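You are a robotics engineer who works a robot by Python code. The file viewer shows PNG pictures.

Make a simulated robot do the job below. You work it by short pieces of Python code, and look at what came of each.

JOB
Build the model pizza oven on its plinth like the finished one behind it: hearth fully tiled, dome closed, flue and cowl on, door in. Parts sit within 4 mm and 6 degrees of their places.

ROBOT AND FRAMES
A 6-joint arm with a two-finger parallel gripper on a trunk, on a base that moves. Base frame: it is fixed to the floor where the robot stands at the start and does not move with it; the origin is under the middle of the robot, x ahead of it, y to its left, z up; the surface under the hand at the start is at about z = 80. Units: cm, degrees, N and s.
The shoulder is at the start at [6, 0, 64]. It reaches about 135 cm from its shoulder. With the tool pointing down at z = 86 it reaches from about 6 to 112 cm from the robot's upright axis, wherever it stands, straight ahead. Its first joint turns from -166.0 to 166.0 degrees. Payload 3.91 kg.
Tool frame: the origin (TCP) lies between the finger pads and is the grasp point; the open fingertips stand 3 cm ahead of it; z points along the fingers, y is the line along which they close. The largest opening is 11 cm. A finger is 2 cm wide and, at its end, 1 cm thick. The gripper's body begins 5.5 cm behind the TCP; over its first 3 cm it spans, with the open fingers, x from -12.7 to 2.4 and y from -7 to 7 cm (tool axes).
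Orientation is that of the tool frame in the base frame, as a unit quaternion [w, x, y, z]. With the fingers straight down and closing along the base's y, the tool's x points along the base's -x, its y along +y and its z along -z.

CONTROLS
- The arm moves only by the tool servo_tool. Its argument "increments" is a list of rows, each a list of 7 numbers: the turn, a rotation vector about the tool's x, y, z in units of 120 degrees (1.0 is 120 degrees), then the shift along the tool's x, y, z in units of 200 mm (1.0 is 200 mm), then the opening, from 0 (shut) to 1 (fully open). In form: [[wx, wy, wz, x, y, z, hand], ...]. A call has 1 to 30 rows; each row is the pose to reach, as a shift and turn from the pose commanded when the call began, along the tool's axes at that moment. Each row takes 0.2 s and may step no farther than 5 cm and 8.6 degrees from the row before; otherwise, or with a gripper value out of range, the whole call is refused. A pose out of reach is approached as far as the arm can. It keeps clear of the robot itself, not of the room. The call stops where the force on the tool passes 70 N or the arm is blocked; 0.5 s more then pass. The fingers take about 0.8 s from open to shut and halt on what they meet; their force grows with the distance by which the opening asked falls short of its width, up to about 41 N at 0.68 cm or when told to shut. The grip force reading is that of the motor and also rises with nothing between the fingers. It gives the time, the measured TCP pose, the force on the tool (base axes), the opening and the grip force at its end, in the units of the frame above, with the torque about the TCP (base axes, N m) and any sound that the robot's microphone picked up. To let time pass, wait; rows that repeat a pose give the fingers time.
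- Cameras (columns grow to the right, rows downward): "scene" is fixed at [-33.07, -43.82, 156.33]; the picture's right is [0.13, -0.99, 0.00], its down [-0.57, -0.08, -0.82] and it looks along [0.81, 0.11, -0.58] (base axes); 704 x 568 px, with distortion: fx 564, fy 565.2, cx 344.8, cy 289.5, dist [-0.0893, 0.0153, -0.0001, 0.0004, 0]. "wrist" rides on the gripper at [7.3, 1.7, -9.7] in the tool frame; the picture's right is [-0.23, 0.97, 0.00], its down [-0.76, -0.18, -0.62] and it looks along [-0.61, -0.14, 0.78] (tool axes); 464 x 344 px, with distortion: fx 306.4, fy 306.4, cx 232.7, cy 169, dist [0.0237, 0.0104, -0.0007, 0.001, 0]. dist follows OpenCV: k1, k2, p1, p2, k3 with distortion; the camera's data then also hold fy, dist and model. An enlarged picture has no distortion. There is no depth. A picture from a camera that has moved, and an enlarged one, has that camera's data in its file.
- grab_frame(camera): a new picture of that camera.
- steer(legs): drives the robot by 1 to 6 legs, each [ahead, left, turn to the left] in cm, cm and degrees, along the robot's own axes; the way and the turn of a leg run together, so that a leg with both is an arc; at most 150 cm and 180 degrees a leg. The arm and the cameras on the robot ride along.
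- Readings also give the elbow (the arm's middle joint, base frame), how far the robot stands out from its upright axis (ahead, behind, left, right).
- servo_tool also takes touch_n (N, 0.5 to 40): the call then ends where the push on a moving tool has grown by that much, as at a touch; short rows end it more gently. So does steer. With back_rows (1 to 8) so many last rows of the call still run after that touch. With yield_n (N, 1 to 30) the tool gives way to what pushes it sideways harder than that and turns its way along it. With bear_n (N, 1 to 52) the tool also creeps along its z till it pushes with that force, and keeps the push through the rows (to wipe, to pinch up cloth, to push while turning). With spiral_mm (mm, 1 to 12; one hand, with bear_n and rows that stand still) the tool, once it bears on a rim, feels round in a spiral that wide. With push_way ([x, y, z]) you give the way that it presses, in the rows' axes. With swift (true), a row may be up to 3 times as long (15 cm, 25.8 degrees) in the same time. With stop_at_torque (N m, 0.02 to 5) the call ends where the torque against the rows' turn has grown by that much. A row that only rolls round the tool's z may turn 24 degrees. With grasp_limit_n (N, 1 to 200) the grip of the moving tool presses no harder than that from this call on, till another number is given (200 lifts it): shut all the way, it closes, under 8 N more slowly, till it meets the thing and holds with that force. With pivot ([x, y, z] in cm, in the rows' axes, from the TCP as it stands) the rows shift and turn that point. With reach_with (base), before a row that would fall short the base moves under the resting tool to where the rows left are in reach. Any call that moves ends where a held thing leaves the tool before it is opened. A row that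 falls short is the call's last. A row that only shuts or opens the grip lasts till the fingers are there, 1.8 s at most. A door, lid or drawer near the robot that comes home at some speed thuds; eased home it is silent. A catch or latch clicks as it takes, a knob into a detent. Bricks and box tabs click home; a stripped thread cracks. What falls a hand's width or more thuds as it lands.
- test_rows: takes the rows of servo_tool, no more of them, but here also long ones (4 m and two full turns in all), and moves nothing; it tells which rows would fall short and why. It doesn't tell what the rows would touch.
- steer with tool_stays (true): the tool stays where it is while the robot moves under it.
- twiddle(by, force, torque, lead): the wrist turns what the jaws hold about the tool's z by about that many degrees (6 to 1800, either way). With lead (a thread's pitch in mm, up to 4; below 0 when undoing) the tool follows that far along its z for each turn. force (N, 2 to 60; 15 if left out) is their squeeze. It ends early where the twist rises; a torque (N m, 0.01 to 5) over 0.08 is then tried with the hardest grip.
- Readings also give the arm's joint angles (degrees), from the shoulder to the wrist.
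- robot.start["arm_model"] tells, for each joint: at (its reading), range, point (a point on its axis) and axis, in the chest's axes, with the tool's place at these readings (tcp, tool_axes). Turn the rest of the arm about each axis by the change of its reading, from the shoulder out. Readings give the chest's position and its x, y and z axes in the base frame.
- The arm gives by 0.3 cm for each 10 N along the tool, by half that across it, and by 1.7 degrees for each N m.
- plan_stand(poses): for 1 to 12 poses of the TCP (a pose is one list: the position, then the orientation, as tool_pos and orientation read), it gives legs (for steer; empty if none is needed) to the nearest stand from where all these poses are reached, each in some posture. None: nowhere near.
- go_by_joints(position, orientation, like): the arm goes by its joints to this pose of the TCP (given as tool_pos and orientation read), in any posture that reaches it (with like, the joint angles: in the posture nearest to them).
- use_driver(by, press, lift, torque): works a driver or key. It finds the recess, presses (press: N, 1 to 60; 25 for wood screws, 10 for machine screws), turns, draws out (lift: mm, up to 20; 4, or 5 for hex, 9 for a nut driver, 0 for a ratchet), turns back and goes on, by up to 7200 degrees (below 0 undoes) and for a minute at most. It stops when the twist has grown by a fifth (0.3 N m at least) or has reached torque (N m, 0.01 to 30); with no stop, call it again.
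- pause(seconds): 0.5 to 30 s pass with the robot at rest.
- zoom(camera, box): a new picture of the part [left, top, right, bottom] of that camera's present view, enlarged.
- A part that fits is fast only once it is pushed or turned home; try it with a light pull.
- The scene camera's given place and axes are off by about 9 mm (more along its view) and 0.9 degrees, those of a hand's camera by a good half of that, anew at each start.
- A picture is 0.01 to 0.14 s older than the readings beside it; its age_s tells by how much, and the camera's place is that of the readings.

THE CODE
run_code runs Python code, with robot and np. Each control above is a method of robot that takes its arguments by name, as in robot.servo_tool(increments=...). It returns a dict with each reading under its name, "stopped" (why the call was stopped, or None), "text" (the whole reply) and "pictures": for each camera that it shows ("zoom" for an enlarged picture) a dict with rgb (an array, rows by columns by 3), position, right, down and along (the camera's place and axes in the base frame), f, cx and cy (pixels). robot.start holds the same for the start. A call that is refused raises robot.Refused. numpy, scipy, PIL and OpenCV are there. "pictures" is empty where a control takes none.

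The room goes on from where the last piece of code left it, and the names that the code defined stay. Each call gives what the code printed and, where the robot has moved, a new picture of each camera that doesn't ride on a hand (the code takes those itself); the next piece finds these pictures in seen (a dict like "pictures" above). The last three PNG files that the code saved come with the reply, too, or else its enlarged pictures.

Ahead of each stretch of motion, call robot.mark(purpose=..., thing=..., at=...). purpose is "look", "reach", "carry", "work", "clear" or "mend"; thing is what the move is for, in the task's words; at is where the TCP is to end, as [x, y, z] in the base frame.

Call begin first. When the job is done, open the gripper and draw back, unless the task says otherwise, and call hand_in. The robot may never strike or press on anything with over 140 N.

Request:
begin()

```text
The code runs in /workdir/runs/start0.
clock: 0.0
tool_pos: [56.53, 9.58, 114.95]
orientation: [0.0, 0.0, 1.0, 0.0]
force: [0.9, 0.6, 0.1]
torque: [-0.01, 0.01, -0.01]
width: 10.99
gripper_force: 0.2
joint angles: [-10.7, -6.9, 0.0, 88.9, 0.0, 97.8, 10.7]
elbow: [3.39, -0.6, 123.26]
robot x, y, heading: [0.2, -0.01, 0.2]
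stands out: [69.6, 30.5, 30.5, 30.5]
chest position: [6.19, 0.04, 63.88]
chest axes: [[1.0, 0.0, -0.0024], [0.0, 1.0, -0.0003], [0.0024, 0.0003, 1.0]]
at 0 s; pictures: scene
```

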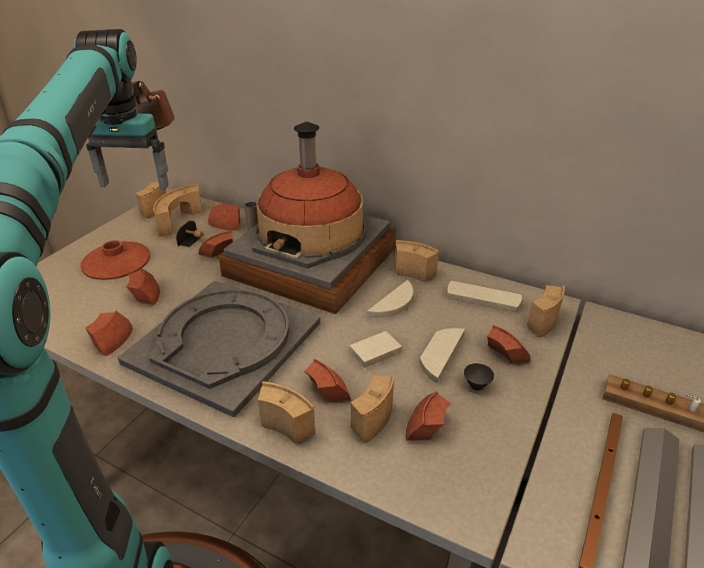

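```python
import numpy as np, cv2
from PIL import Image
print(robot.start.keys())
print({k:v for k,v in robot.start.items() if k not in('pictures','text')})
for k,p in robot.start['pictures'].items():
    print(k,{a:b for a,b in p.items() if a!='rgb'})
Z={}
def zoom(name,cam,box):
    r=robot.zoom(camera=cam,box=box); p=r['pictures']['zoom']; Z[name]=p
    Image.fromarray(p['rgb']).save(name+'.png'); print(name,p['rgb'].shape,{a:b for a,b in p.items() if a!='rgb'}); return p
zoom('model','scene',[210,110,410,320])
zoom('plinth','scene',[110,265,330,425])
zoom('left','scene',[70,170,270,360])
```

```text
dict_keys(['stopped', 'text', 'clock', 'tool_pos', 'orientation', 'force', 'torque', 'width', 'gripper_force', 'joint angles', 'elbow', 'robot x, y, heading', 'stands out', 'chest position', 'chest axes', 'pictures', 'arm_model'])
{'stopped': None, 'clock': 0.0, 'tool_pos': [56.53, 9.58, 114.95], 'orientation': [0.0, 0.0, 1.0, 0.0], 'force': [0.9, 0.6, 0.1], 'torque': [-0.01, 0.01, -0.01], 'width': 10.99, 'gripper_force': 0.2, 'joint angles': [-10.7, -6.9, 0.0, 88.9, 0.0, 97.8, 10.7], 'elbow': [3.39, -0.6, 123.26], 'robot x, y, heading': [0.2, -0.01, 0.2], 'stands out': [69.6, 30.5, 30.5, 30.5], 'chest position': [6.19, 0.04, 63.88], 'chest axes': [[1.0, 0.0, -0.0024], [0.0, 1.0, -0.0003], [0.0024, 0.0003, 1.0]], 'arm_model': {'at': [-10.71, -6.86, 0.0, 88.91, -0.03, 97.84, 10.67], 'range': [[-164.0, 164.0], [-84.0, 118.0], [0.0, 0.0], [2.0, 147.0], [-164.0, 164.0], [-115.0, 115.0], [-172.0, 172.0]], 'point': [[-0.12, -0.01, -14.93], [-0.15, -0.02, 0.07], [-2.28, -0.42, 17.72], [-2.74, -0.5, 59.47], [13.66, 2.61, 66.51], [49.86, 9.46, 71.74], [49.89, 9.46, 64.74]], 'axis': [[0.0024, 0.0003, -1.0], [-0.1859, 0.9826, -0.0002], [0.0, 0.0, 0.0], [-0.1859, 0.9826, -0.0002], [0.9728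, 0.1841, 0.1406], [-0.1858, 0.9826, -0.0007], [0.0043, 0.0001, -1.0]], 'slides': [False, False, False, False, False, False, False], 'tcp': [49.95, 9.46, 51.24], 'tool_axes': [[-1.0, -0.0008, -0.0043], [-0.0008, 1.0, 0.0001], [0.0043, 0.0001, -1.0]]}}
scene {'position': array([-33.07, -43.82, 156.33]), 'right': array([ 0.1307, -0.9914,  0.    ]), 'down': array([-0.5732, -0.0756, -0.816 ]), 'along': array([ 0.809 ,  0.1067, -0.5781]), 'f': 564.0, 'cx': 344.8, 'cy': 289.5, 'fy': 565.2, 'dist': array([-0.0893,  0.0153, -0.0001,  0.0004,  0.    ]), 'model': 'radial', 'age_s': 0.032}
wrist {'position': array([ 49.37,  11.27, 124.7 ]), 'right': array([ 0.2263,  0.974 , -0.0018]), 'down': array([ 0.7612, -0.1757,  0.6243]), 'along': array([ 0.6078, -0.1427, -0.7811]), 'f': 306.4, 'cx': 232.7, 'cy': 169.0, 'fy': 306.4, 'dist': array([ 0.0237,  0.0104, -0.0007,  0.001 ,  0.    ]), 'model': 'radial', 'age_s': 0.045}
model (570, 704, 3) {'position': array([-33.07, -43.82, 156.33]), 'right': array([ 0.1307, -0.9914,  0.    ]), 'down': array([-0.5732, -0.0756, -0.816 ]), 'along': array([ 0.809 ,  0.1067, -0.5781]), 'f': 1513.0, 'cx': 447.0, 'cy': 487.3, 'age_s': 0.032}
plinth (570, 704, 3) {'position': array([-33.07, -43.82, 156.33]), 'right': array([ 0.1307, -0.9914,  0.    ]), 'down': array([-0.5732, -0.0756, -0.816 ]), 'along': array([ 0.809 ,  0.1067, -0.5781]), 'f': 1764.1, 'cx': 750.3, 'cy': 107.5, 'age_s': 0.032}
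left (570, 704, 3) {'position': array([-33.07, -43.82, 156.33]), 'right': array([ 0.1307, -0.9914,  0.    ]), 'down': array([-0.5732, -0.0756, -0.816 ]), 'along': array([ 0.809 ,  0.1067, -0.5781]), 'f': 1652.9, 'cx': 875.1, 'cy': 358.5, 'age_s': 0.032}
at 0 s; pictures: model.png, plinth.png, left.png
```

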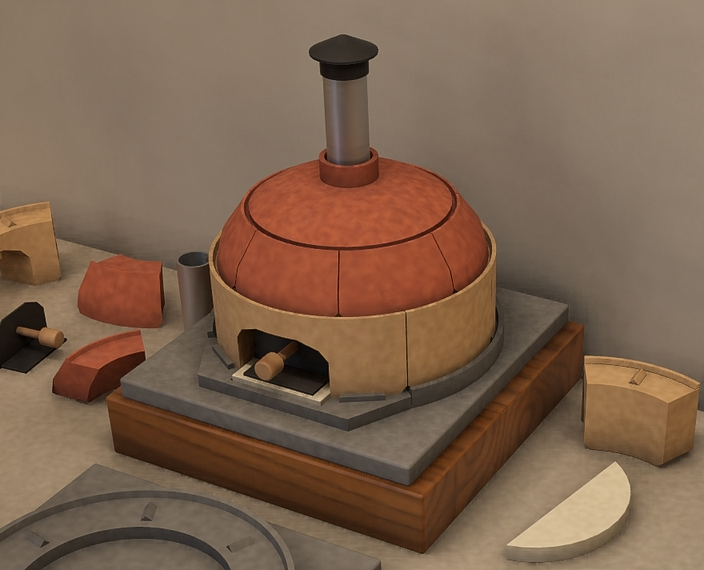

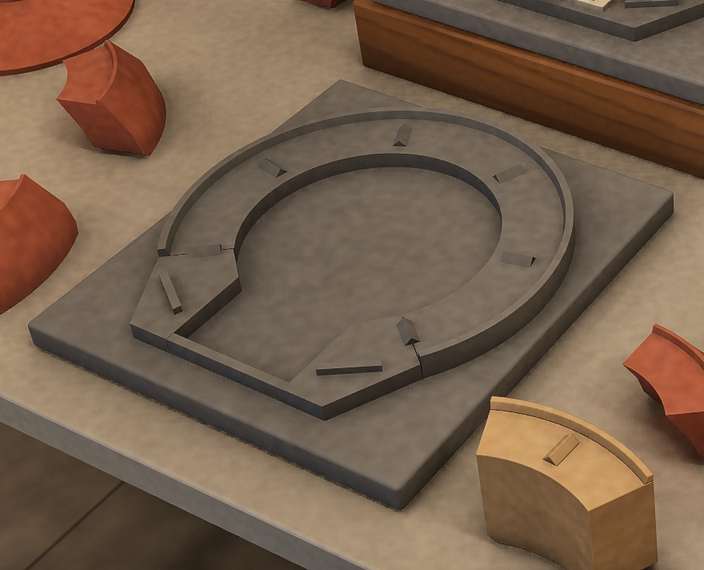

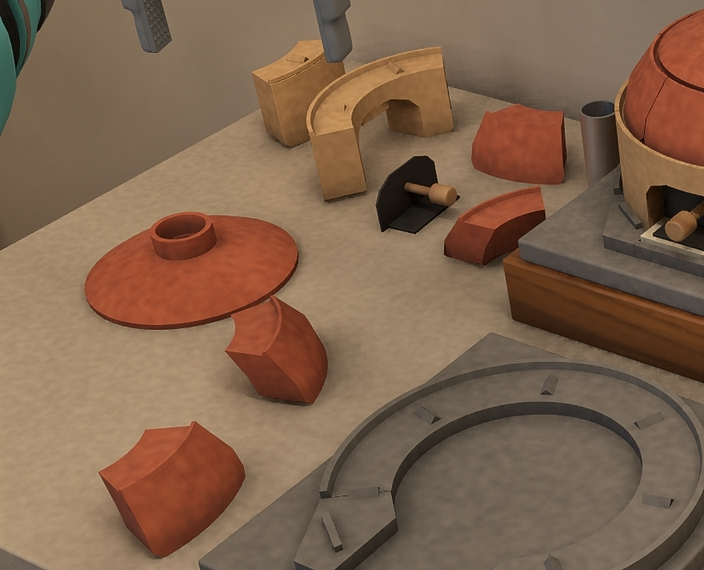

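```python
zoom('r1','scene',[240,330,470,460])
zoom('r2','scene',[340,225,580,405])
r=robot.grab_frame(camera='wrist'); W0=r['pictures']['wrist']
Image.fromarray(W0['rgb']).resize((928,688),Image.LANCZOS).save('w.png')
```

```text
r1 (570, 704, 3) {'position': array([-33.07, -43.82, 156.33]), 'right': array([ 0.1307, -0.9914,  0.    ]), 'down': array([-0.5732, -0.0756, -0.816 ]), 'along': array([ 0.809 ,  0.1067, -0.5781]), 'f': 1705.6, 'cx': 320.5, 'cy': -37.0, 'age_s': 0.032}
r2 (570, 704, 3) {'position': array([-33.07, -43.82, 156.33]), 'right': array([ 0.1307, -0.9914,  0.    ]), 'down': array([-0.5732, -0.0756, -0.816 ]), 'along': array([ 0.809 ,  0.1067, -0.5781]), 'f': 1623.8, 'cx': 13.9, 'cy': 209.7, 'age_s': 0.032}
at 0 s; pictures: r1.png, r2.png, w.png
```

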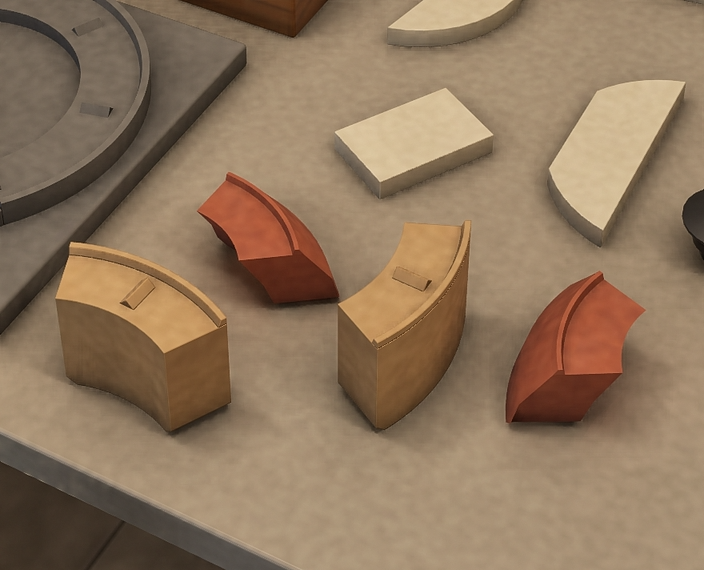

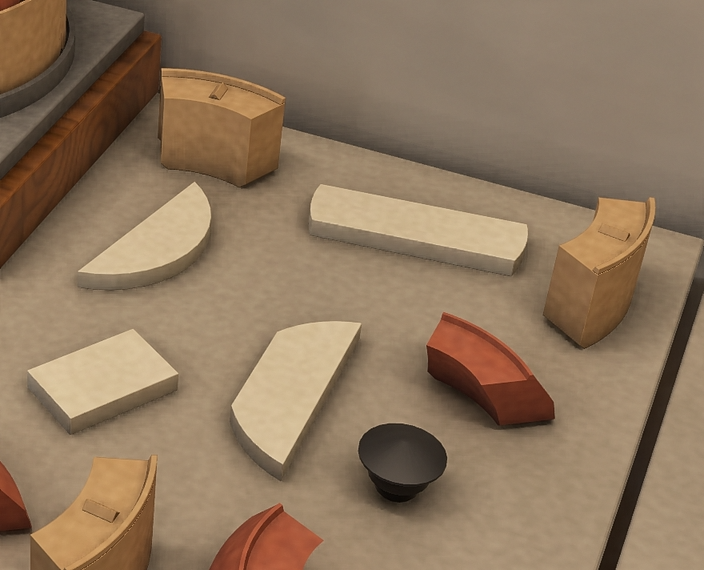

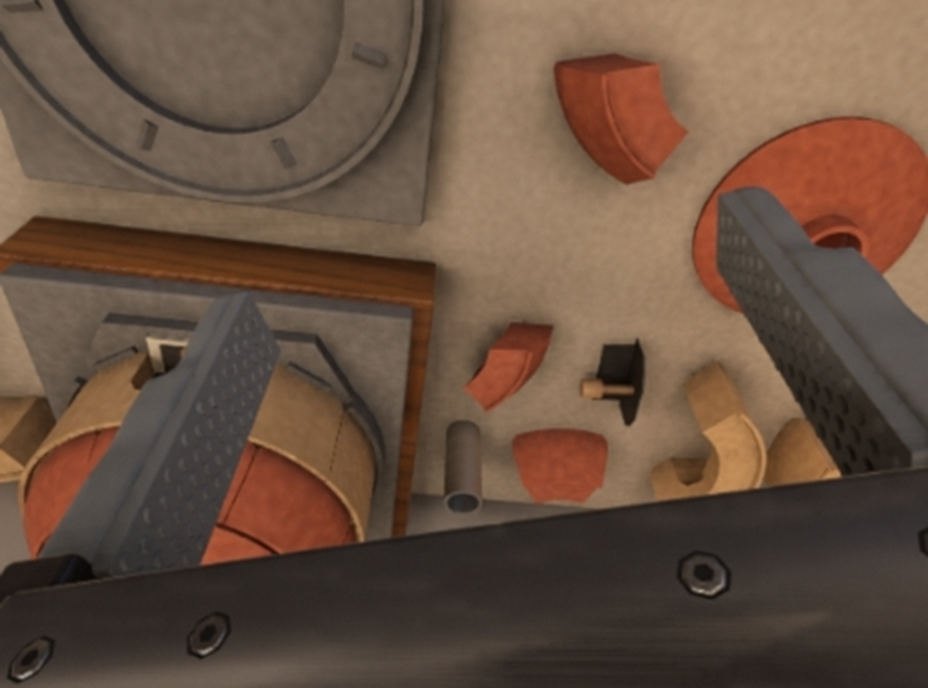

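```python
zoom('a','scene',[440,335,530,408])
zoom('b','scene',[240,200,358,295])
zoom('c','scene',[250,112,368,207])
```

```text
a (570, 704, 3) {'position': array([-33.07, -43.82, 156.33]), 'right': array([ 0.1307, -0.9914,  0.    ]), 'down': array([-0.5732, -0.0756, -0.816 ]), 'along': array([ 0.809 ,  0.1067, -0.5781]), 'f': 4304.9, 'cx': -728.6, 'cy': -346.4, 'age_s': 0.032}
b (570, 704, 3) {'position': array([-33.07, -43.82, 156.33]), 'right': array([ 0.1307, -0.9914,  0.    ]), 'down': array([-0.5732, -0.0756, -0.816 ]), 'along': array([ 0.809 ,  0.1067, -0.5781]), 'f': 3347.5, 'cx': 625.7, 'cy': 535.0, 'age_s': 0.032}
c (570, 704, 3) {'position': array([-33.07, -43.82, 156.33]), 'right': array([ 0.1307, -0.9914,  0.    ]), 'down': array([-0.5732, -0.0756, -0.816 ]), 'along': array([ 0.809 ,  0.1067, -0.5781]), 'f': 3323.6, 'cx': 565.9, 'cy': 1055.7, 'age_s': 0.032}
at 0 s; pictures: a.png, b.png, c.png
```

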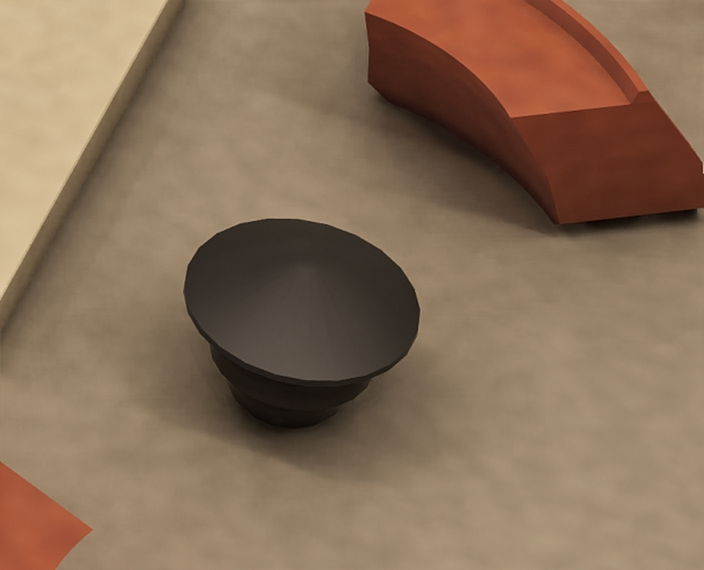

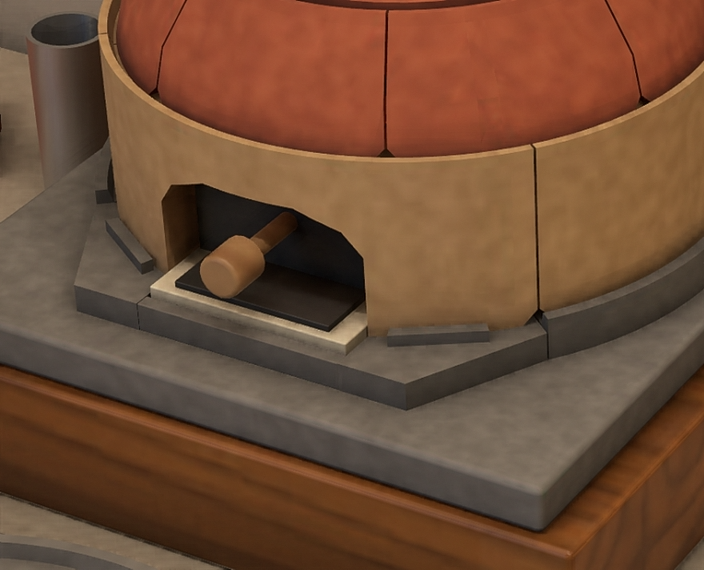

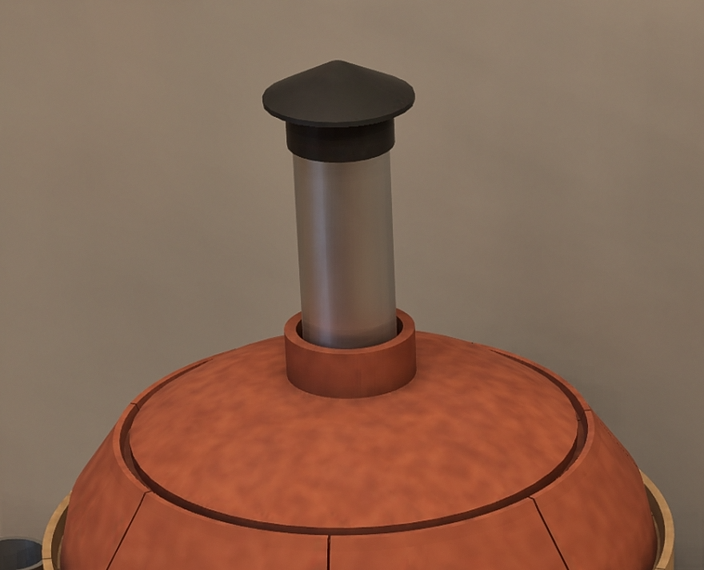

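```python
zoom('d','scene',[130,175,248,270])
zoom('e','scene',[140,310,258,405])
zoom('f','scene',[185,275,303,370])
```

```text
d (570, 704, 3) {'position': array([-33.07, -43.82, 156.33]), 'right': array([ 0.1307, -0.9914,  0.    ]), 'down': array([-0.5732, -0.0756, -0.816 ]), 'along': array([ 0.809 ,  0.1067, -0.5781]), 'f': 3268.6, 'cx': 1266.6, 'cy': 677.9, 'age_s': 0.032}
e (570, 704, 3) {'position': array([-33.07, -43.82, 156.33]), 'right': array([ 0.1307, -0.9914,  0.    ]), 'down': array([-0.5732, -0.0756, -0.816 ]), 'along': array([ 0.809 ,  0.1067, -0.5781]), 'f': 3278.0, 'cx': 1209.7, 'cy': -115.2, 'age_s': 0.032}
f (570, 704, 3) {'position': array([-33.07, -43.82, 156.33]), 'right': array([ 0.1307, -0.9914,  0.    ]), 'down': array([-0.5732, -0.0756, -0.816 ]), 'along': array([ 0.809 ,  0.1067, -0.5781]), 'f': 3323.2, 'cx': 950.3, 'cy': 88.9, 'age_s': 0.032}
at 0 s; pictures: d.png, e.png, f.png
```

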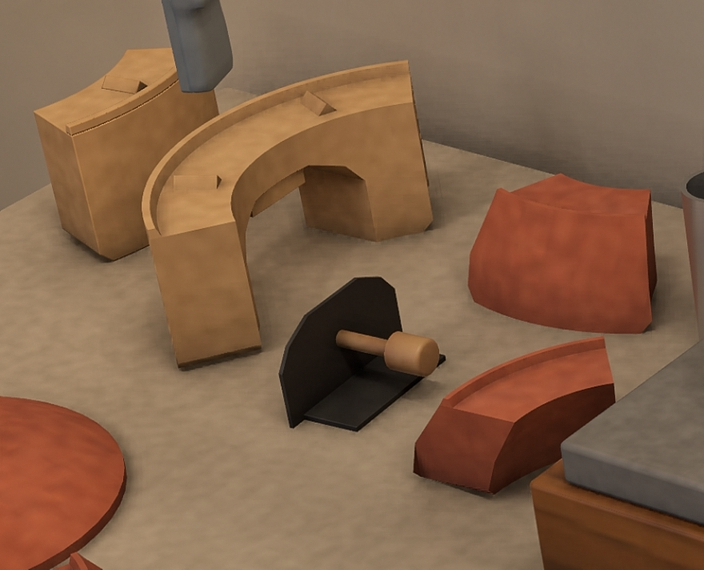

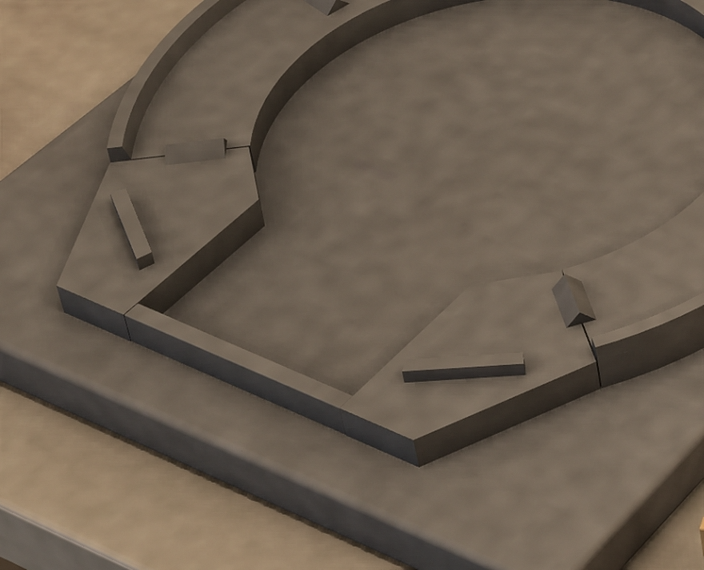

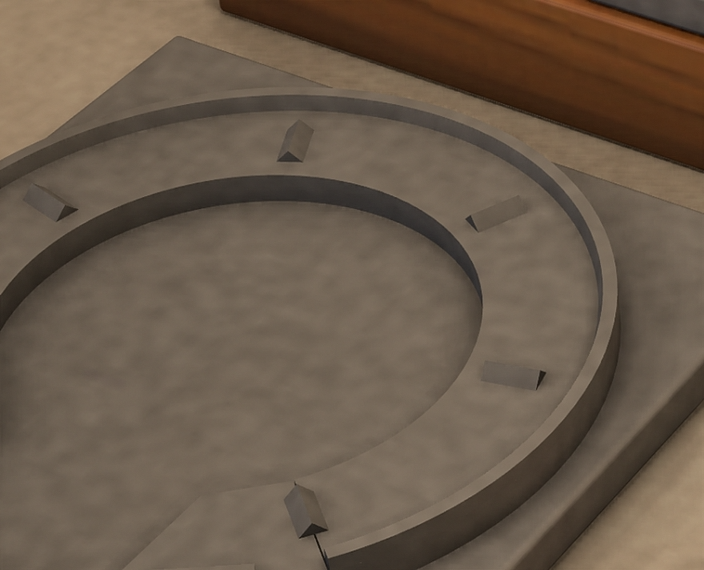

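```python
import time, pickle, os
from scipy.spatial.transform import Rotation as Rot
def camR(p): return np.array([p['right'],p['down'],p['along']]).T  # cam->base
def mosaic(cam,box,scale,f0,tile=None):
    # box in the raw picture; returns an undistorted pinhole picture
    l,t,r,b=box
    W,H=(704,568) if cam=='scene' else (464,344)
    tw,th=tile if tile else (W/scale,H/scale)
    nx=max(1,int(np.ceil((r-l-tw)/(tw*0.88)))+1); ny=max(1,int(np.ceil((b-t-th)/(th*0.88)))+1)
    xs=np.linspace(l,r-tw,nx) if nx>1 else [min(max(0,(l+r-tw)/2),W-tw)]
    ys=np.linspace(t,b-th,ny) if ny>1 else [min(max(0,(t+b-th)/2),H-th)]
    tiles=[]
    for y in ys:
        for x in xs:
            tiles.append(robot.zoom(camera=cam,box=[int(round(x)),int(round(y)),int(round(x+tw)),int(round(y+th))])['pictures']['zoom'])
    F=f0*scale
    u0=min((0-p['cx'])/p['f'] for p in tiles);u1=max((p['rgb'].shape[1]-1-p['cx'])/p['f'] for p in tiles)
    v0=min((0-p['cy'])/p['f'] for p in tiles);v1=max((p['rgb'].shape[0]-1-p['cy'])/p['f'] for p in tiles)
    cx=-u0*F;cy=-v0*F;w=int((u1-u0)*F)+1;h=int((v1-v0)*F)+1
    acc=np.zeros((h,w,3),np.float32);wt=np.zeros((h,w),np.float32)
    for p in tiles:
        s=F/p['f'];M=np.array([[s,0,cx-s*p['cx']],[0,s,cy-s*p['cy']]])
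        hh,ww=p['rgb'].shape[:2]
        wx=np.minimum(np.arange(ww),np.arange(ww)[::-1])+.01;wy=np.minimum(np.arange(hh),np.arange(hh)[::-1])+.01
        wi=np.minimum(np.minimum.outer(wy,wx),20).astype(np.float32)
        a=cv2.warpAffine(p['rgb'].astype(np.float32),M,(w,h),flags=cv2.INTER_CUBIC,borderMode=cv2.BORDER_REPLICATE);k=cv2.warpAffine(wi,M,(w,h))
        acc+=a*k[...,None];wt+=k
    img=(acc/np.maximum(wt,1e-6)[...,None]).clip(0,255).astype(np.uint8)
    p=tiles[0]
    return dict(rgb=img,position=np.array(p['position'],float),right=p['right'],down=p['down'],along=p['along'],f=F,cx=cx,cy=cy,cam=cam,n=len(tiles))
t=time.time()
p=robot.zoom(camera='wrist',box=[0,0,155,115])['pictures']['zoom'];print(p['rgb'].shape,p['f'],p['cx'],p['cy'],time.time()-t)
S0=mosaic('scene',[30,110,600,470],5,564.)
print(S0['rgb'].shape,S0['n'],time.time()-t)
M0=mosaic('wrist',[0,0,464,290],4,306.4)
print(M0['rgb'].shape,M0['n'],time.time()-t)
Image.fromarray(S0['rgb']).save('S0.png');Image.fromarray(M0['rgb']).save('M0.png')
r=robot.grab_frame(camera='wrist');print(r['text'])
```

```text
(348, 464, 3) 933.4 698.2 509.3 0.4096505641937256
(1878, 2946, 3) 20 24.73964285850525
(1158, 1832, 3) 20 34.12250900268555
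taken
at 0 s; pictures: M0.png
```

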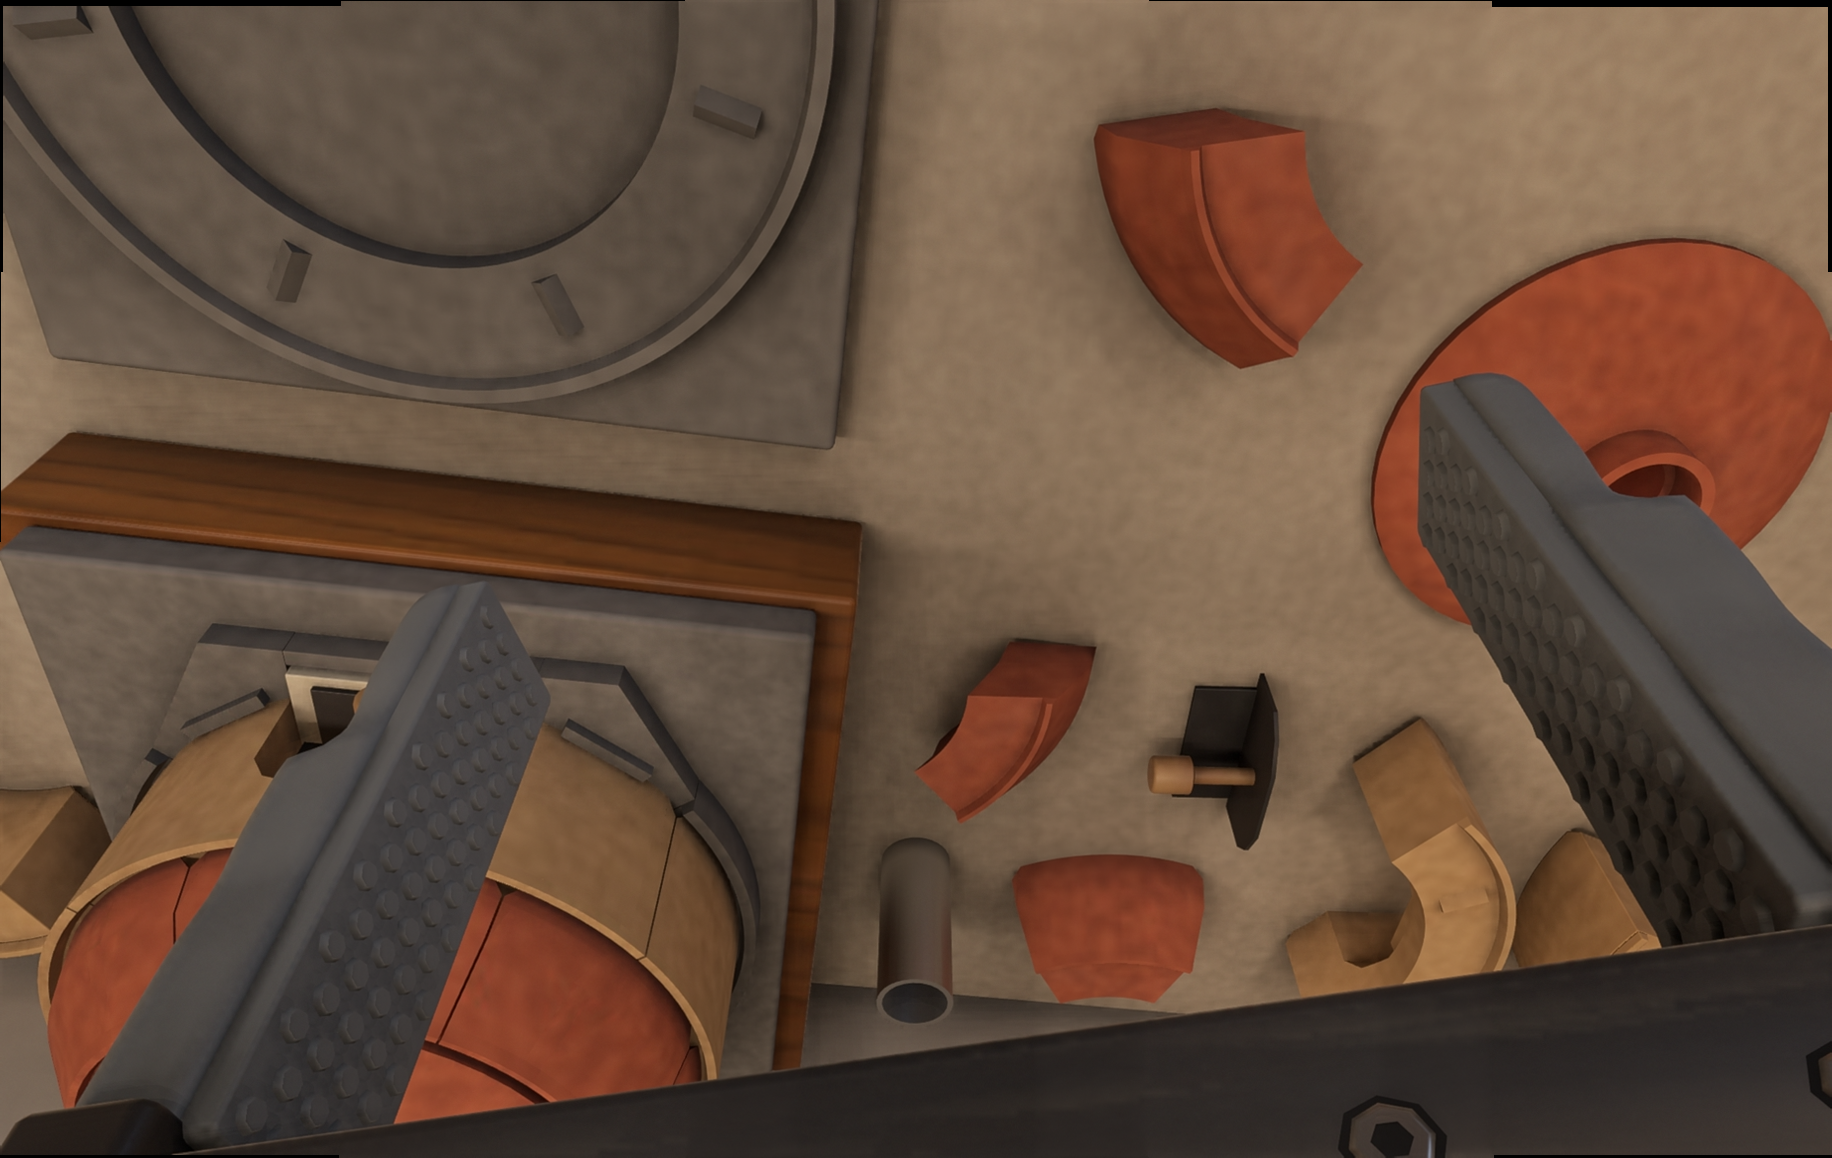

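```python
print(os.getcwd(), os.cpu_count())
pickle.dump(dict(S0=S0,M0=M0),open('m0.pkl','wb'))
def crop(img,box,name,s=1,grid=50,gam=1.0):
    l,t,r,b=[int(v) for v in box]; l=max(l,0);t=max(t,0);r=min(r,img.shape[1]);b=min(b,img.shape[0])
    a=img[t:b,l:r]
    if gam!=1: a=(255*(a/255.)**gam).astype(np.uint8)
    a=cv2.resize(a,None,fx=s,fy=s,interpolation=cv2.INTER_CUBIC).copy()
    if grid:
        for x in range((l//grid+1)*grid,r,grid):
            X=int((x-l+.5)*s);cv2.line(a,(X,0),(X,8),(255,255,0),1);cv2.putText(a,str(x),(X-14,20),0,0.36,(255,255,0),1)
        for y in range((t//grid+1)*grid,b,grid):
            Y=int((y-t+.5)*s);cv2.line(a,(0,Y),(8,Y),(255,255,0),1);cv2.putText(a,str(y),(10,Y+4),0,0.36,(255,255,0),1)
    Image.fromarray(a).save(name+'.png')
crop(S0['rgb'],[0,0,1500,1000],'c1',1,100)
crop(S0['rgb'],[200,800,1700,1800],'c2',1,100)
crop(S0['rgb'],[1400,600,2946,1800],'c3',1,100)
```

```text
/workdir/runs/start0 2
at 0 s; pictures: c1.png, c2.png, c3.png
```

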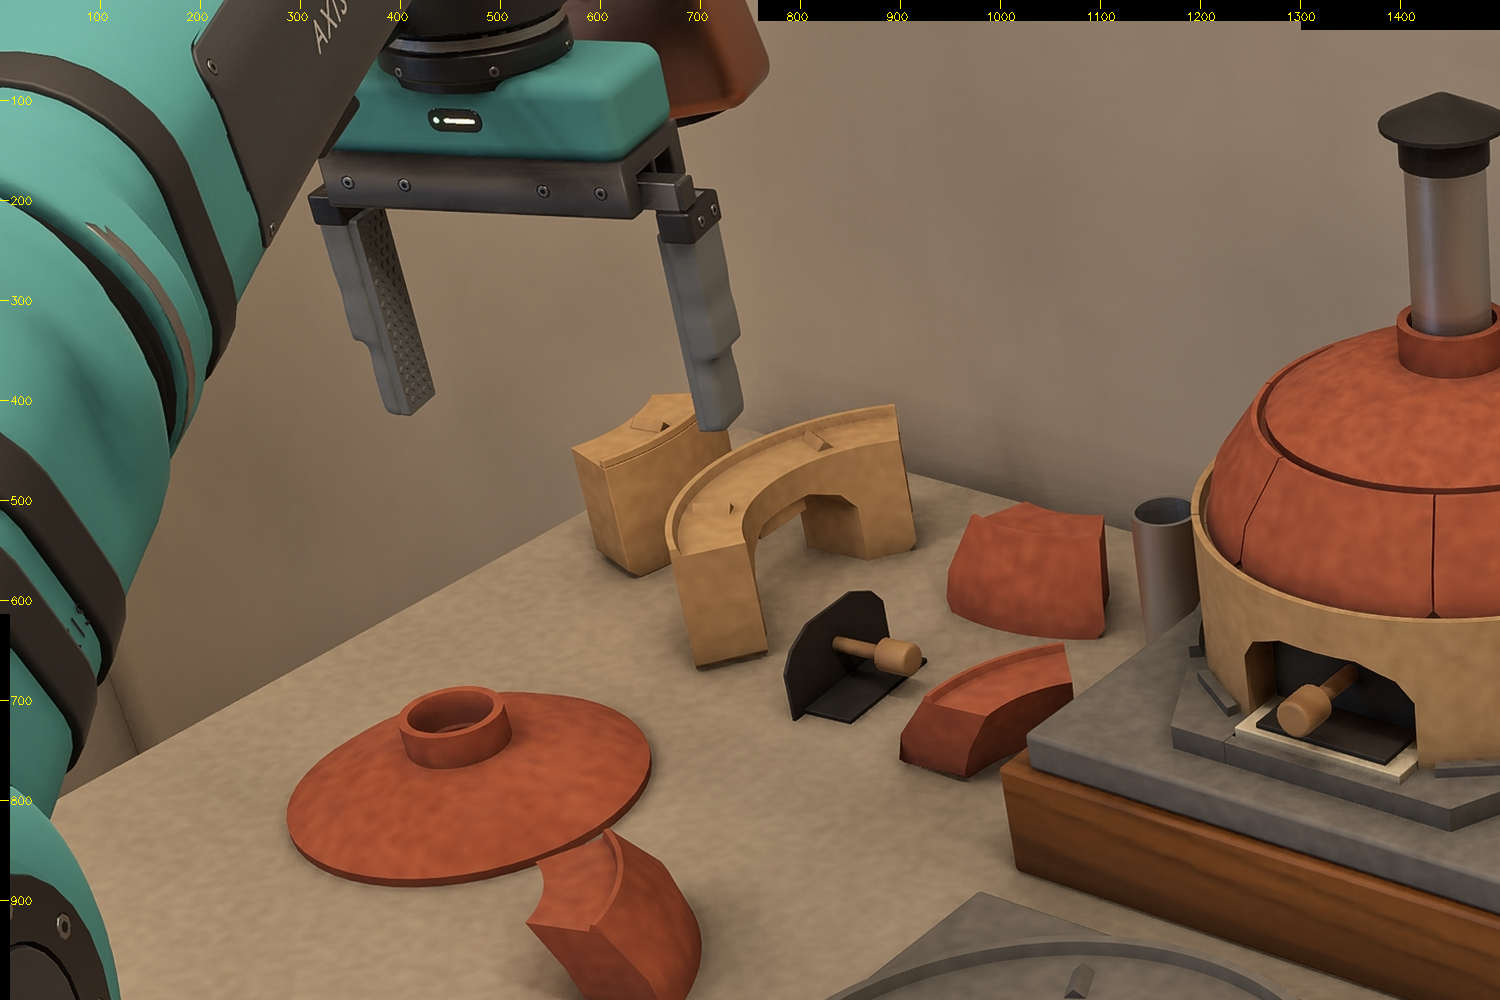

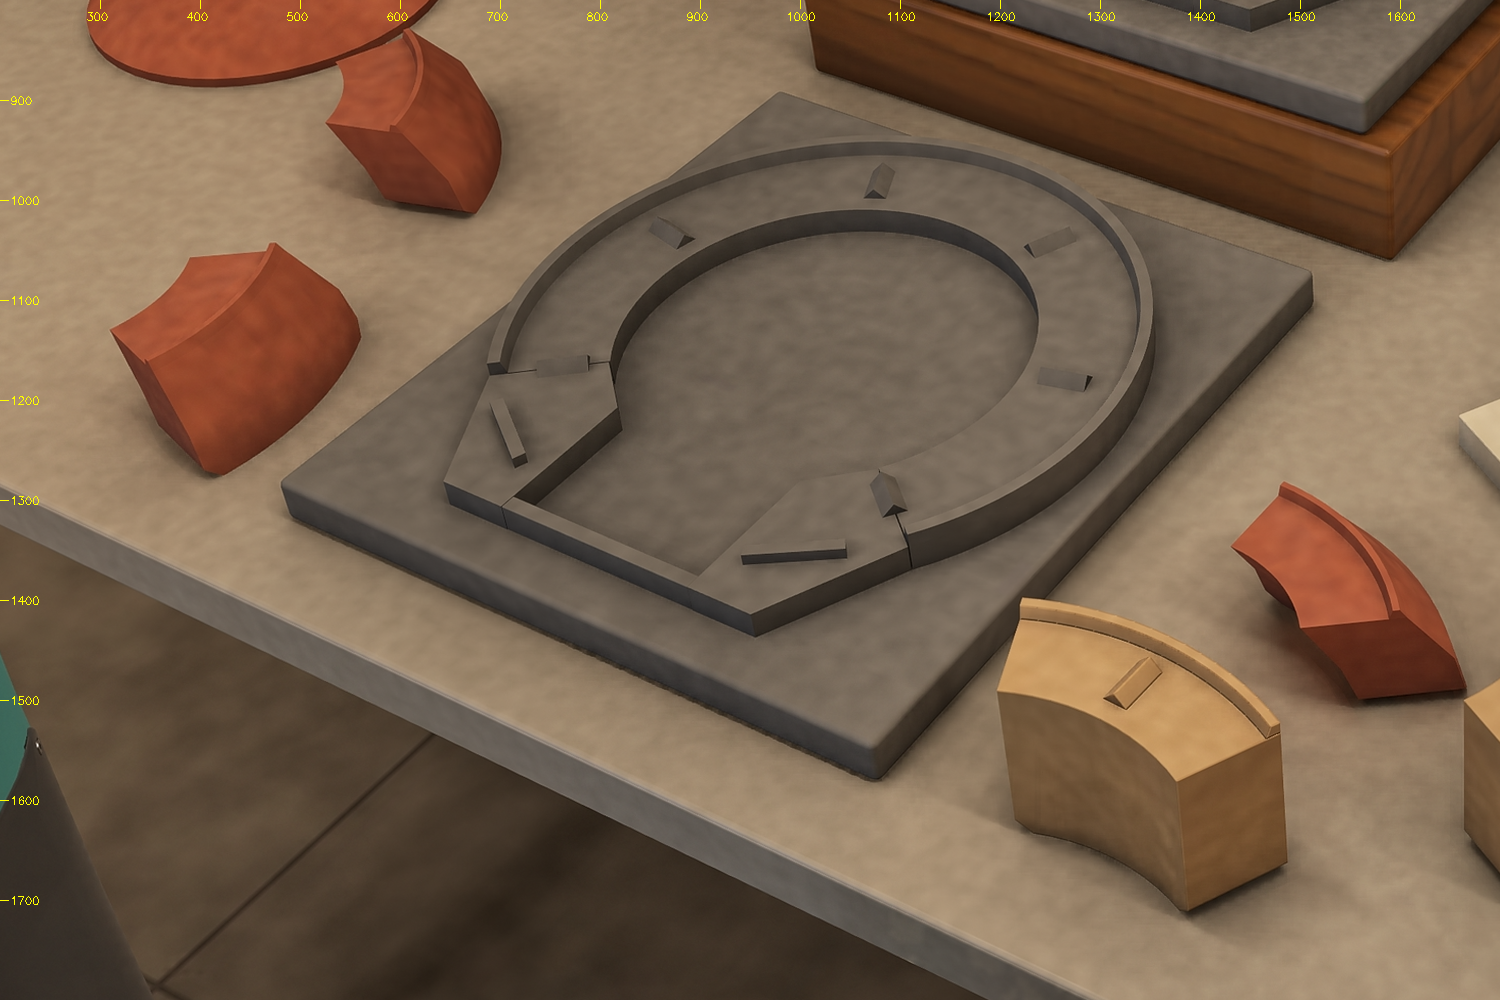

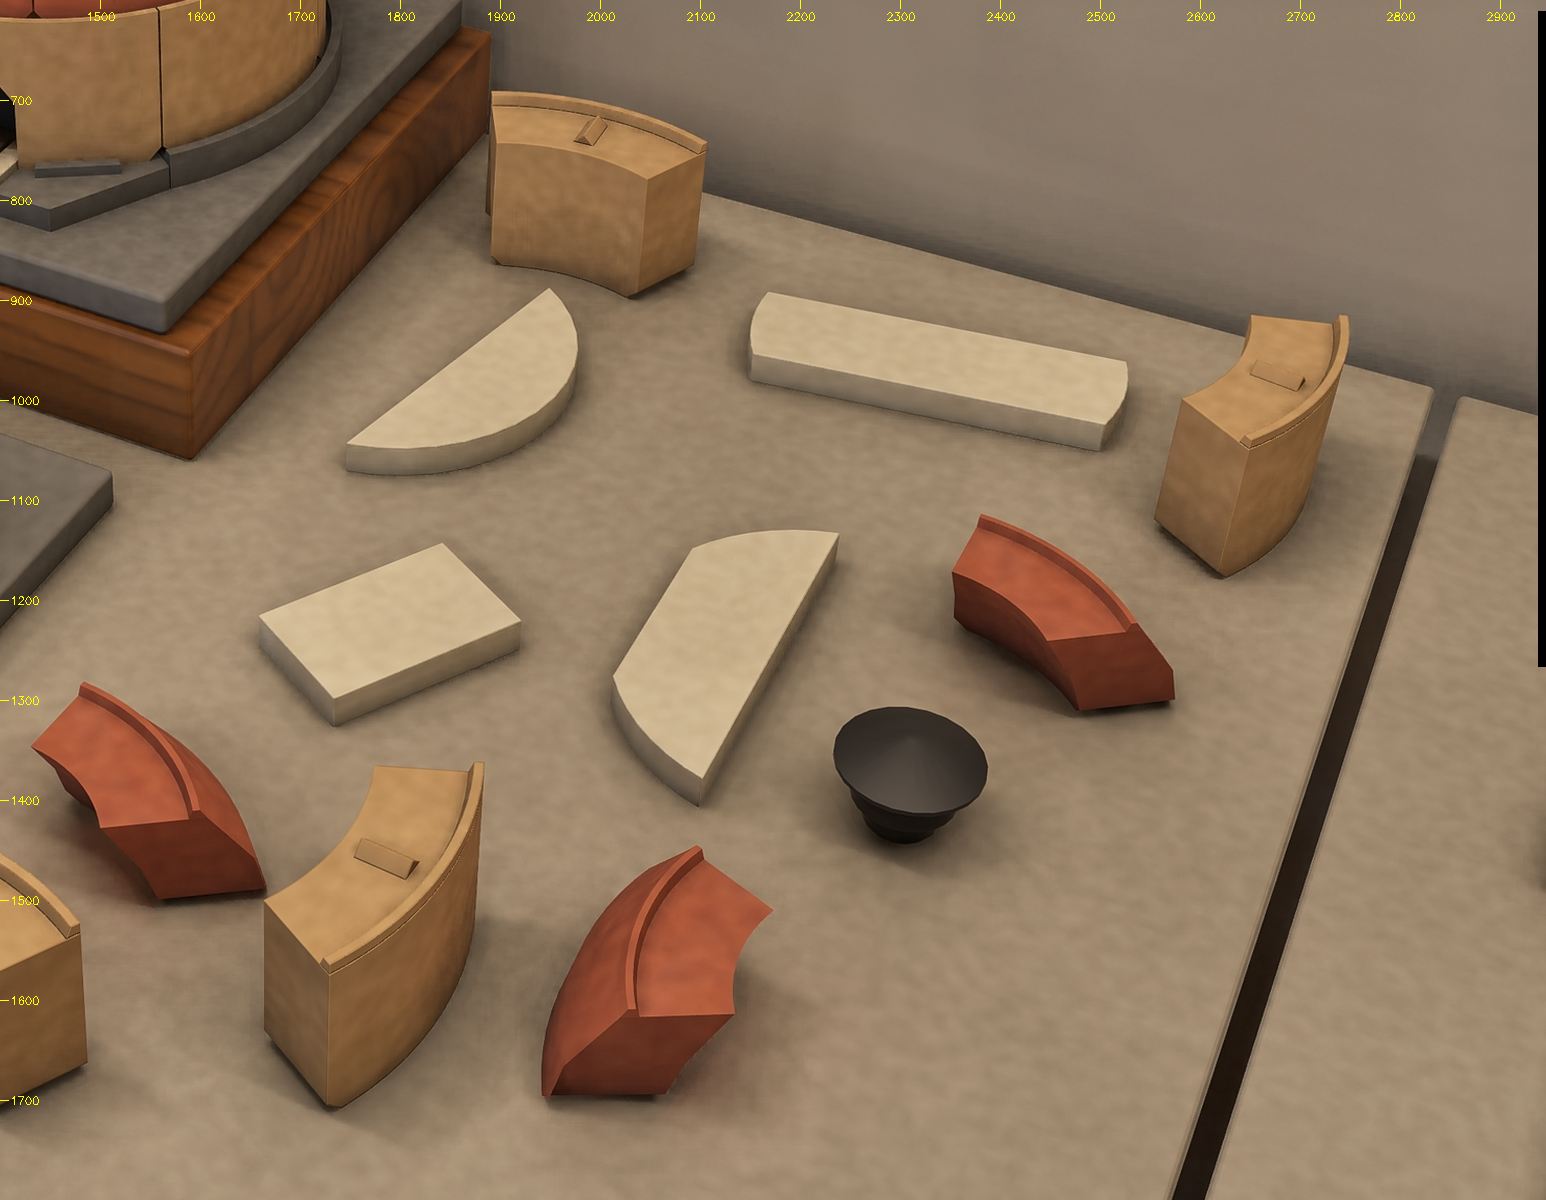

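```python
from scipy.optimize import least_squares
def ray(p,uv):
    R=camR(p);d=R@np.array([(uv[0]-p['cx'])/p['f'],(uv[1]-p['cy'])/p['f'],1.]);return np.array(p['position'],float),d/np.linalg.norm(d)
def onz(p,uv,z):
    o,d=ray(p,uv);return o+d*(z-o[2])/d[2]
def proj(p,X):
    c=(np.atleast_2d(X)-p['position'])@camR(p);return np.c_[p['cx']+p['f']*c[:,0]/c[:,2],p['cy']+p['f']*c[:,1]/c[:,2]]
def tri(obs):
    A=np.zeros((3,3));b=np.zeros(3);rs=[ray(p,uv) for p,uv in obs]
    for o,d in rs:
        P=np.eye(3)-np.outer(d,d);A+=P;b+=P@o
    X=np.linalg.solve(A,b);return X,[np.linalg.norm(np.cross(X-o,d)) for o,d in rs]
np.set_printoptions(precision=2,suppress=True,linewidth=160)
cor={'pl_fl':((979,892),(831,448)),'pl_fr':((1511,1071),(55,357)),'wood_fl':((1017,869),(862,523)),'wood_fr':((1591,1060),(73,433)),
'd1a':((526,922),(1304,131)),'d1b':((536,861),(1362,264)),'d2a':((985,715),(968,696)),'d2b':((1073,686),(916,772)),'flue':((1165,511),(915,1002)),'arch':((744,541),(1394,862)),'door':((793,720),(1262,674))}
for k,(a,b) in cor.items():
    X,e=tri([(S0,a),(M0,b)]);print(k,X,np.round(e,2))
for k,uv,z in [('pl_nl',(481,1283),82),('pl_nr',(1076,1545),82),('pl_fl',(979,892),82),('pl_fr',(1511,1071),82),
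 ('rect',(1659,1216),81.5),('rect',(1843,1143),81.5),('rect',(1921,1221),81.5),('rect',(1733,1297),81.5),
 ('seg',(1746,1044),81.5),('seg',(1949,888),81.5),('mid',(2168,892),81.5),('mid',(2526,962),81.5),('mid',(2504,1024),81.5),('mid',(2152,953),81.5),
 ('fr',(2092,1148),81.5),('fr',(2239,1133),81.5),('fr',(2102,1379),81.5),('fr',(2012,1277),81.5)]:
    print(k,onz(S0,uv,z))
print(proj(S0,[[56.53,9.58+5.5,111.95],[56.53,9.58-5.5,111.95]]))
print(proj(M0,[[56.53-1,9.58+5.5,111.95],[56.53+1,9.58+5.5,111.95],[56.53-1,9.58-5.5,111.95],[56.53+1,9.58-5.5,111.95]]))
```

```text
pl_fl [72.14  1.91 80.37] [0.53 0.53]
pl_fr [ 61.37 -25.7   80.83] [0.37 0.37]
wood_fl [77.03  1.85 78.4 ] [0.54 0.54]
wood_fr [ 64.95 -28.68  78.99] [0.36 0.36]
d1a [63.11 19.98 83.45] [0.78 0.78]
d1b [67.96 21.79 83.36] [0.77 0.77]
d2a [84.18  5.12 82.77] [0.44 0.44]
d2b [88.51  1.78 82.29] [0.32 0.32]
flue [99.39 -0.72 87.11] [0.23 0.23]
arch [97.99 23.24 84.21] [0.55 0.55]
door [90.2  18.65 77.81] [0.58 0.58]
pl_nl [42.   11.33 82.  ]
pl_nr [ 31.92 -15.53  82.  ]
pl_fl [70.51  0.72 82.  ]
pl_fr [ 60.4  -26.13  82.  ]
rect [ 52.47 -33.49  81.5 ]
rect [ 58.04 -40.51  81.5 ]
rect [ 53.54 -43.97  81.5 ]
rect [ 48.1  -36.94  81.5 ]
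seg [ 64.25 -35.84  81.5 ]
seg [ 77.49 -44.12  81.5 ]
mid [ 78.5  -54.32  81.5 ]
mid [ 74.94 -70.28  81.5 ]
mid [ 70.04 -68.74  81.5 ]
mid [ 73.43 -53.49  81.5 ]
fr [ 59.07 -50.78  81.5 ]
fr [ 60.86 -56.87  81.5 ]
fr [ 45.42 -51.15  81.5 ]
fr [ 50.68 -47.67  81.5 ]
[[374.83 407.3 ]
 [658.34 424.  ]]
[[1397.5   306.62]
 [1395.7   467.45]
 [ 455.1   506.54]
 [ 525.32  636.3 ]]
at 0 s; pictures: none, as the robot has not moved
```

```python
ZT=79.5
def vert(p,bot,top,z0):
    X=onz(p,bot,z0);o,d=ray(p,top)
    t=np.dot(X[:2]-o[:2],d[:2])/np.dot(d[:2],d[:2]);return X,(o+t*d)[2]-z0
for k,b,t,z in [('slab',(1078,1579),(1076,1545),ZT),('slab2',(1513,1104),(1511,1071),ZT),('ring',(955,1436),(952,1412),ZT+2),('ring2',(822,1228),(818,1206),ZT+2),('rim',(1112,1368),(1109,1337),ZT+2),
  ('rect',(1734,1326),(1733,1297),ZT),('mid',(2500,1051),(2504,1024),ZT),('wall',(1386,1712),(1378,1581),ZT),('wallo',(1487,1662),(1480,1534),ZT),('wall2',(1728,1708),(1729,1571),ZT),('arch',(697,668),(678,556),ZT)]:
    print(k,vert(S0,b,t,z))
def circfit(P):
    P=np.array(P)[:,:2];A=np.c_[2*P,np.ones(len(P))];s=np.linalg.lstsq(A,(P**2).sum(1),rcond=None)[0];return s[:2],np.sqrt(s[2]+s[:2]@s[:2])
inner=[(810,1161),(830,1110),(900,1050),(1000,1014),(1070,1009),(1160,1025),(1225,1070),(1238,1125),(1200,1205),(1080,1270)]
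P=[onz(S0,u,ZT+3.3) for u in inner];c,r=circfit(P);print(c,r)
yaw=np.arctan2(-10.1,26.85);print(np.degrees(yaw))
def Rz(a): return np.array([[np.cos(a),-np.sin(a),0],[np.sin(a),np.cos(a),0],[0,0,1]])
def loc(X): return Rz(-yaw)@(X-np.r_[c,ZT])
for k,uv,z in [('nl',(481,1283),2),('nr',(1076,1545),2),('fl',(979,892),2),('fr',(1511,1071),2),('ck',(952,1412),3.3),('ck',(644,1283),3.3),('ch',(899,1375),3.3),('ch',(712,1298),3.3),('chb',(818,1206),3.3),('chb',(998,1284),3.3),('j',(810,1161),3.3),('j',(1080,1270),3.3),('jo',(691,1175),3.3),('jo',(1110,1346),3.3),
 ('rdg',(1084,1316),3.3),('rdg',(1107,1312),3.3),('rdg',(1063,998),3.3),('rdg',(1085,998),3.3),('rdg',(1226,1240),3.3),('rdg',(1289,1190),3.3),('rdg',(1237,1184),3.3),('rdg',(879,1048),3.3),('rdg',(894,1040),3.3),('bar',(942,1365),3.3),('bar',(1047,1358),3.3),('bar',(713,1267),3.3),('bar',(727,1261),3.3)]:
    L=loc(onz(S0,uv,ZT+z));print(k,L,round(np.hypot(*L[:2]),2),round(np.degrees(np.arctan2(L[1],L[0])),1))
print('wall');h=7
for uv in [(1197,1491),(1378,1581),(1480,1534),(1221,1418),(1300,1513)]: print(onz(S0,uv,ZT+h))
crop(S0['rgb'],[1180,1250,1720,1730],'c1',2.5,50)
crop(S0['rgb'],[1900,1420,2220,1730],'c2',3,50)
crop(S0['rgb'],[280,810,740,1300],'c3',2.3,50)
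```

```text
slab (array([ 32.55, -15.11,  79.5 ]), np.float64(1.7165756825357903))
slab2 (array([ 61.26, -26.01,  79.5 ]), np.float64(1.8219256043899748))
ring (array([36.92, -9.39, 81.5 ]), np.float64(1.208043009285646))
ring2 (array([47.36, -0.34, 81.5 ]), np.float64(1.1487702937687914))
rim (array([ 41.13, -14.1 ,  81.5 ]), np.float64(1.581358792905334))
rect (array([ 48.61, -36.97,  79.5 ]), np.float64(1.5383707757546716))
mid (array([ 70.73, -69.  ,  79.5 ]), np.float64(1.4852379408457637))
wall (array([ 28.18, -27.2 ,  79.5 ]), np.float64(6.493445157660844))
wallo (array([ 30.76, -30.22,  79.5 ]), np.float64(6.385077879926669))
wall2 (array([ 29.87, -38.69,  79.5 ]), np.float64(6.78617001803417))
arch (array([92.84, 24.32, 79.5 ]), np.float64(6.768545246818704))
[52.51 -7.4 ] 8.721617129461603
-20.614486426889904
nl [-16.09  14.35   2.  ] 21.56 138.3
nr [-16.07 -14.52   2.  ] 21.66 -137.9
fl [14.54 14.46  2.  ] 20.51 44.9
fr [ 14.53 -14.42   2.  ] 20.47 -44.8
ck [-13.91  -7.45   3.3 ] 15.78 -151.8
ck [-14.03   7.46   3.3 ] 15.89 152.0
ch [-13.33  -4.49   3.3 ] 14.06 -161.4
ch [-13.43   4.56   3.3 ] 14.19 161.3
chb [-7.4   4.63  3.3 ] 8.73 148.0
chb [-7.66 -4.57  3.3 ] 8.92 -149.1
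j [-5.41  6.81  3.3 ] 8.69 128.5
j [-5.53 -6.86  3.3 ] 8.81 -128.9
jo [-8.34 10.44  3.3 ] 13.36 128.6
jo [ -8.4  -10.44   3.3 ] 13.4 -128.8
rdg [-7.54 -8.58  3.3 ] 11.43 -131.3
rdg [-6.95 -9.22  3.3 ] 11.55 -127.0
rdg [8.34 4.61 3.3 ] 9.53 28.9
rdg [8.8  3.76 3.3 ] 9.57 23.2
rdg [ -1.43 -10.84   3.3 ] 10.93 -97.5
rdg [  2.24 -11.33   3.3 ] 11.55 -78.8
rdg [ 1.57 -9.28  3.3 ] 9.41 -80.4
rdg [1.76 9.33 3.3 ] 9.49 79.3
rdg [2.5  9.14 3.3 ] 9.47 74.7
bar [-12.16  -5.55   3.3 ] 13.37 -155.5
bar [-10.03  -8.76   3.3 ] 13.31 -138.9
bar [-12.09   5.77   3.3 ] 13.39 154.5
bar [-11.57   5.53   3.3 ] 12.82 154.4
wall
[ 30.84 -20.56  86.5 ]
[ 27.76 -27.39  86.5 ]
[ 30.19 -30.31  86.5 ]
[ 34.28 -20.51  86.5 ]
[ 30.33 -24.21  86.5 ]
at 0 s; pictures: c1.png, c2.png, c3.png
```

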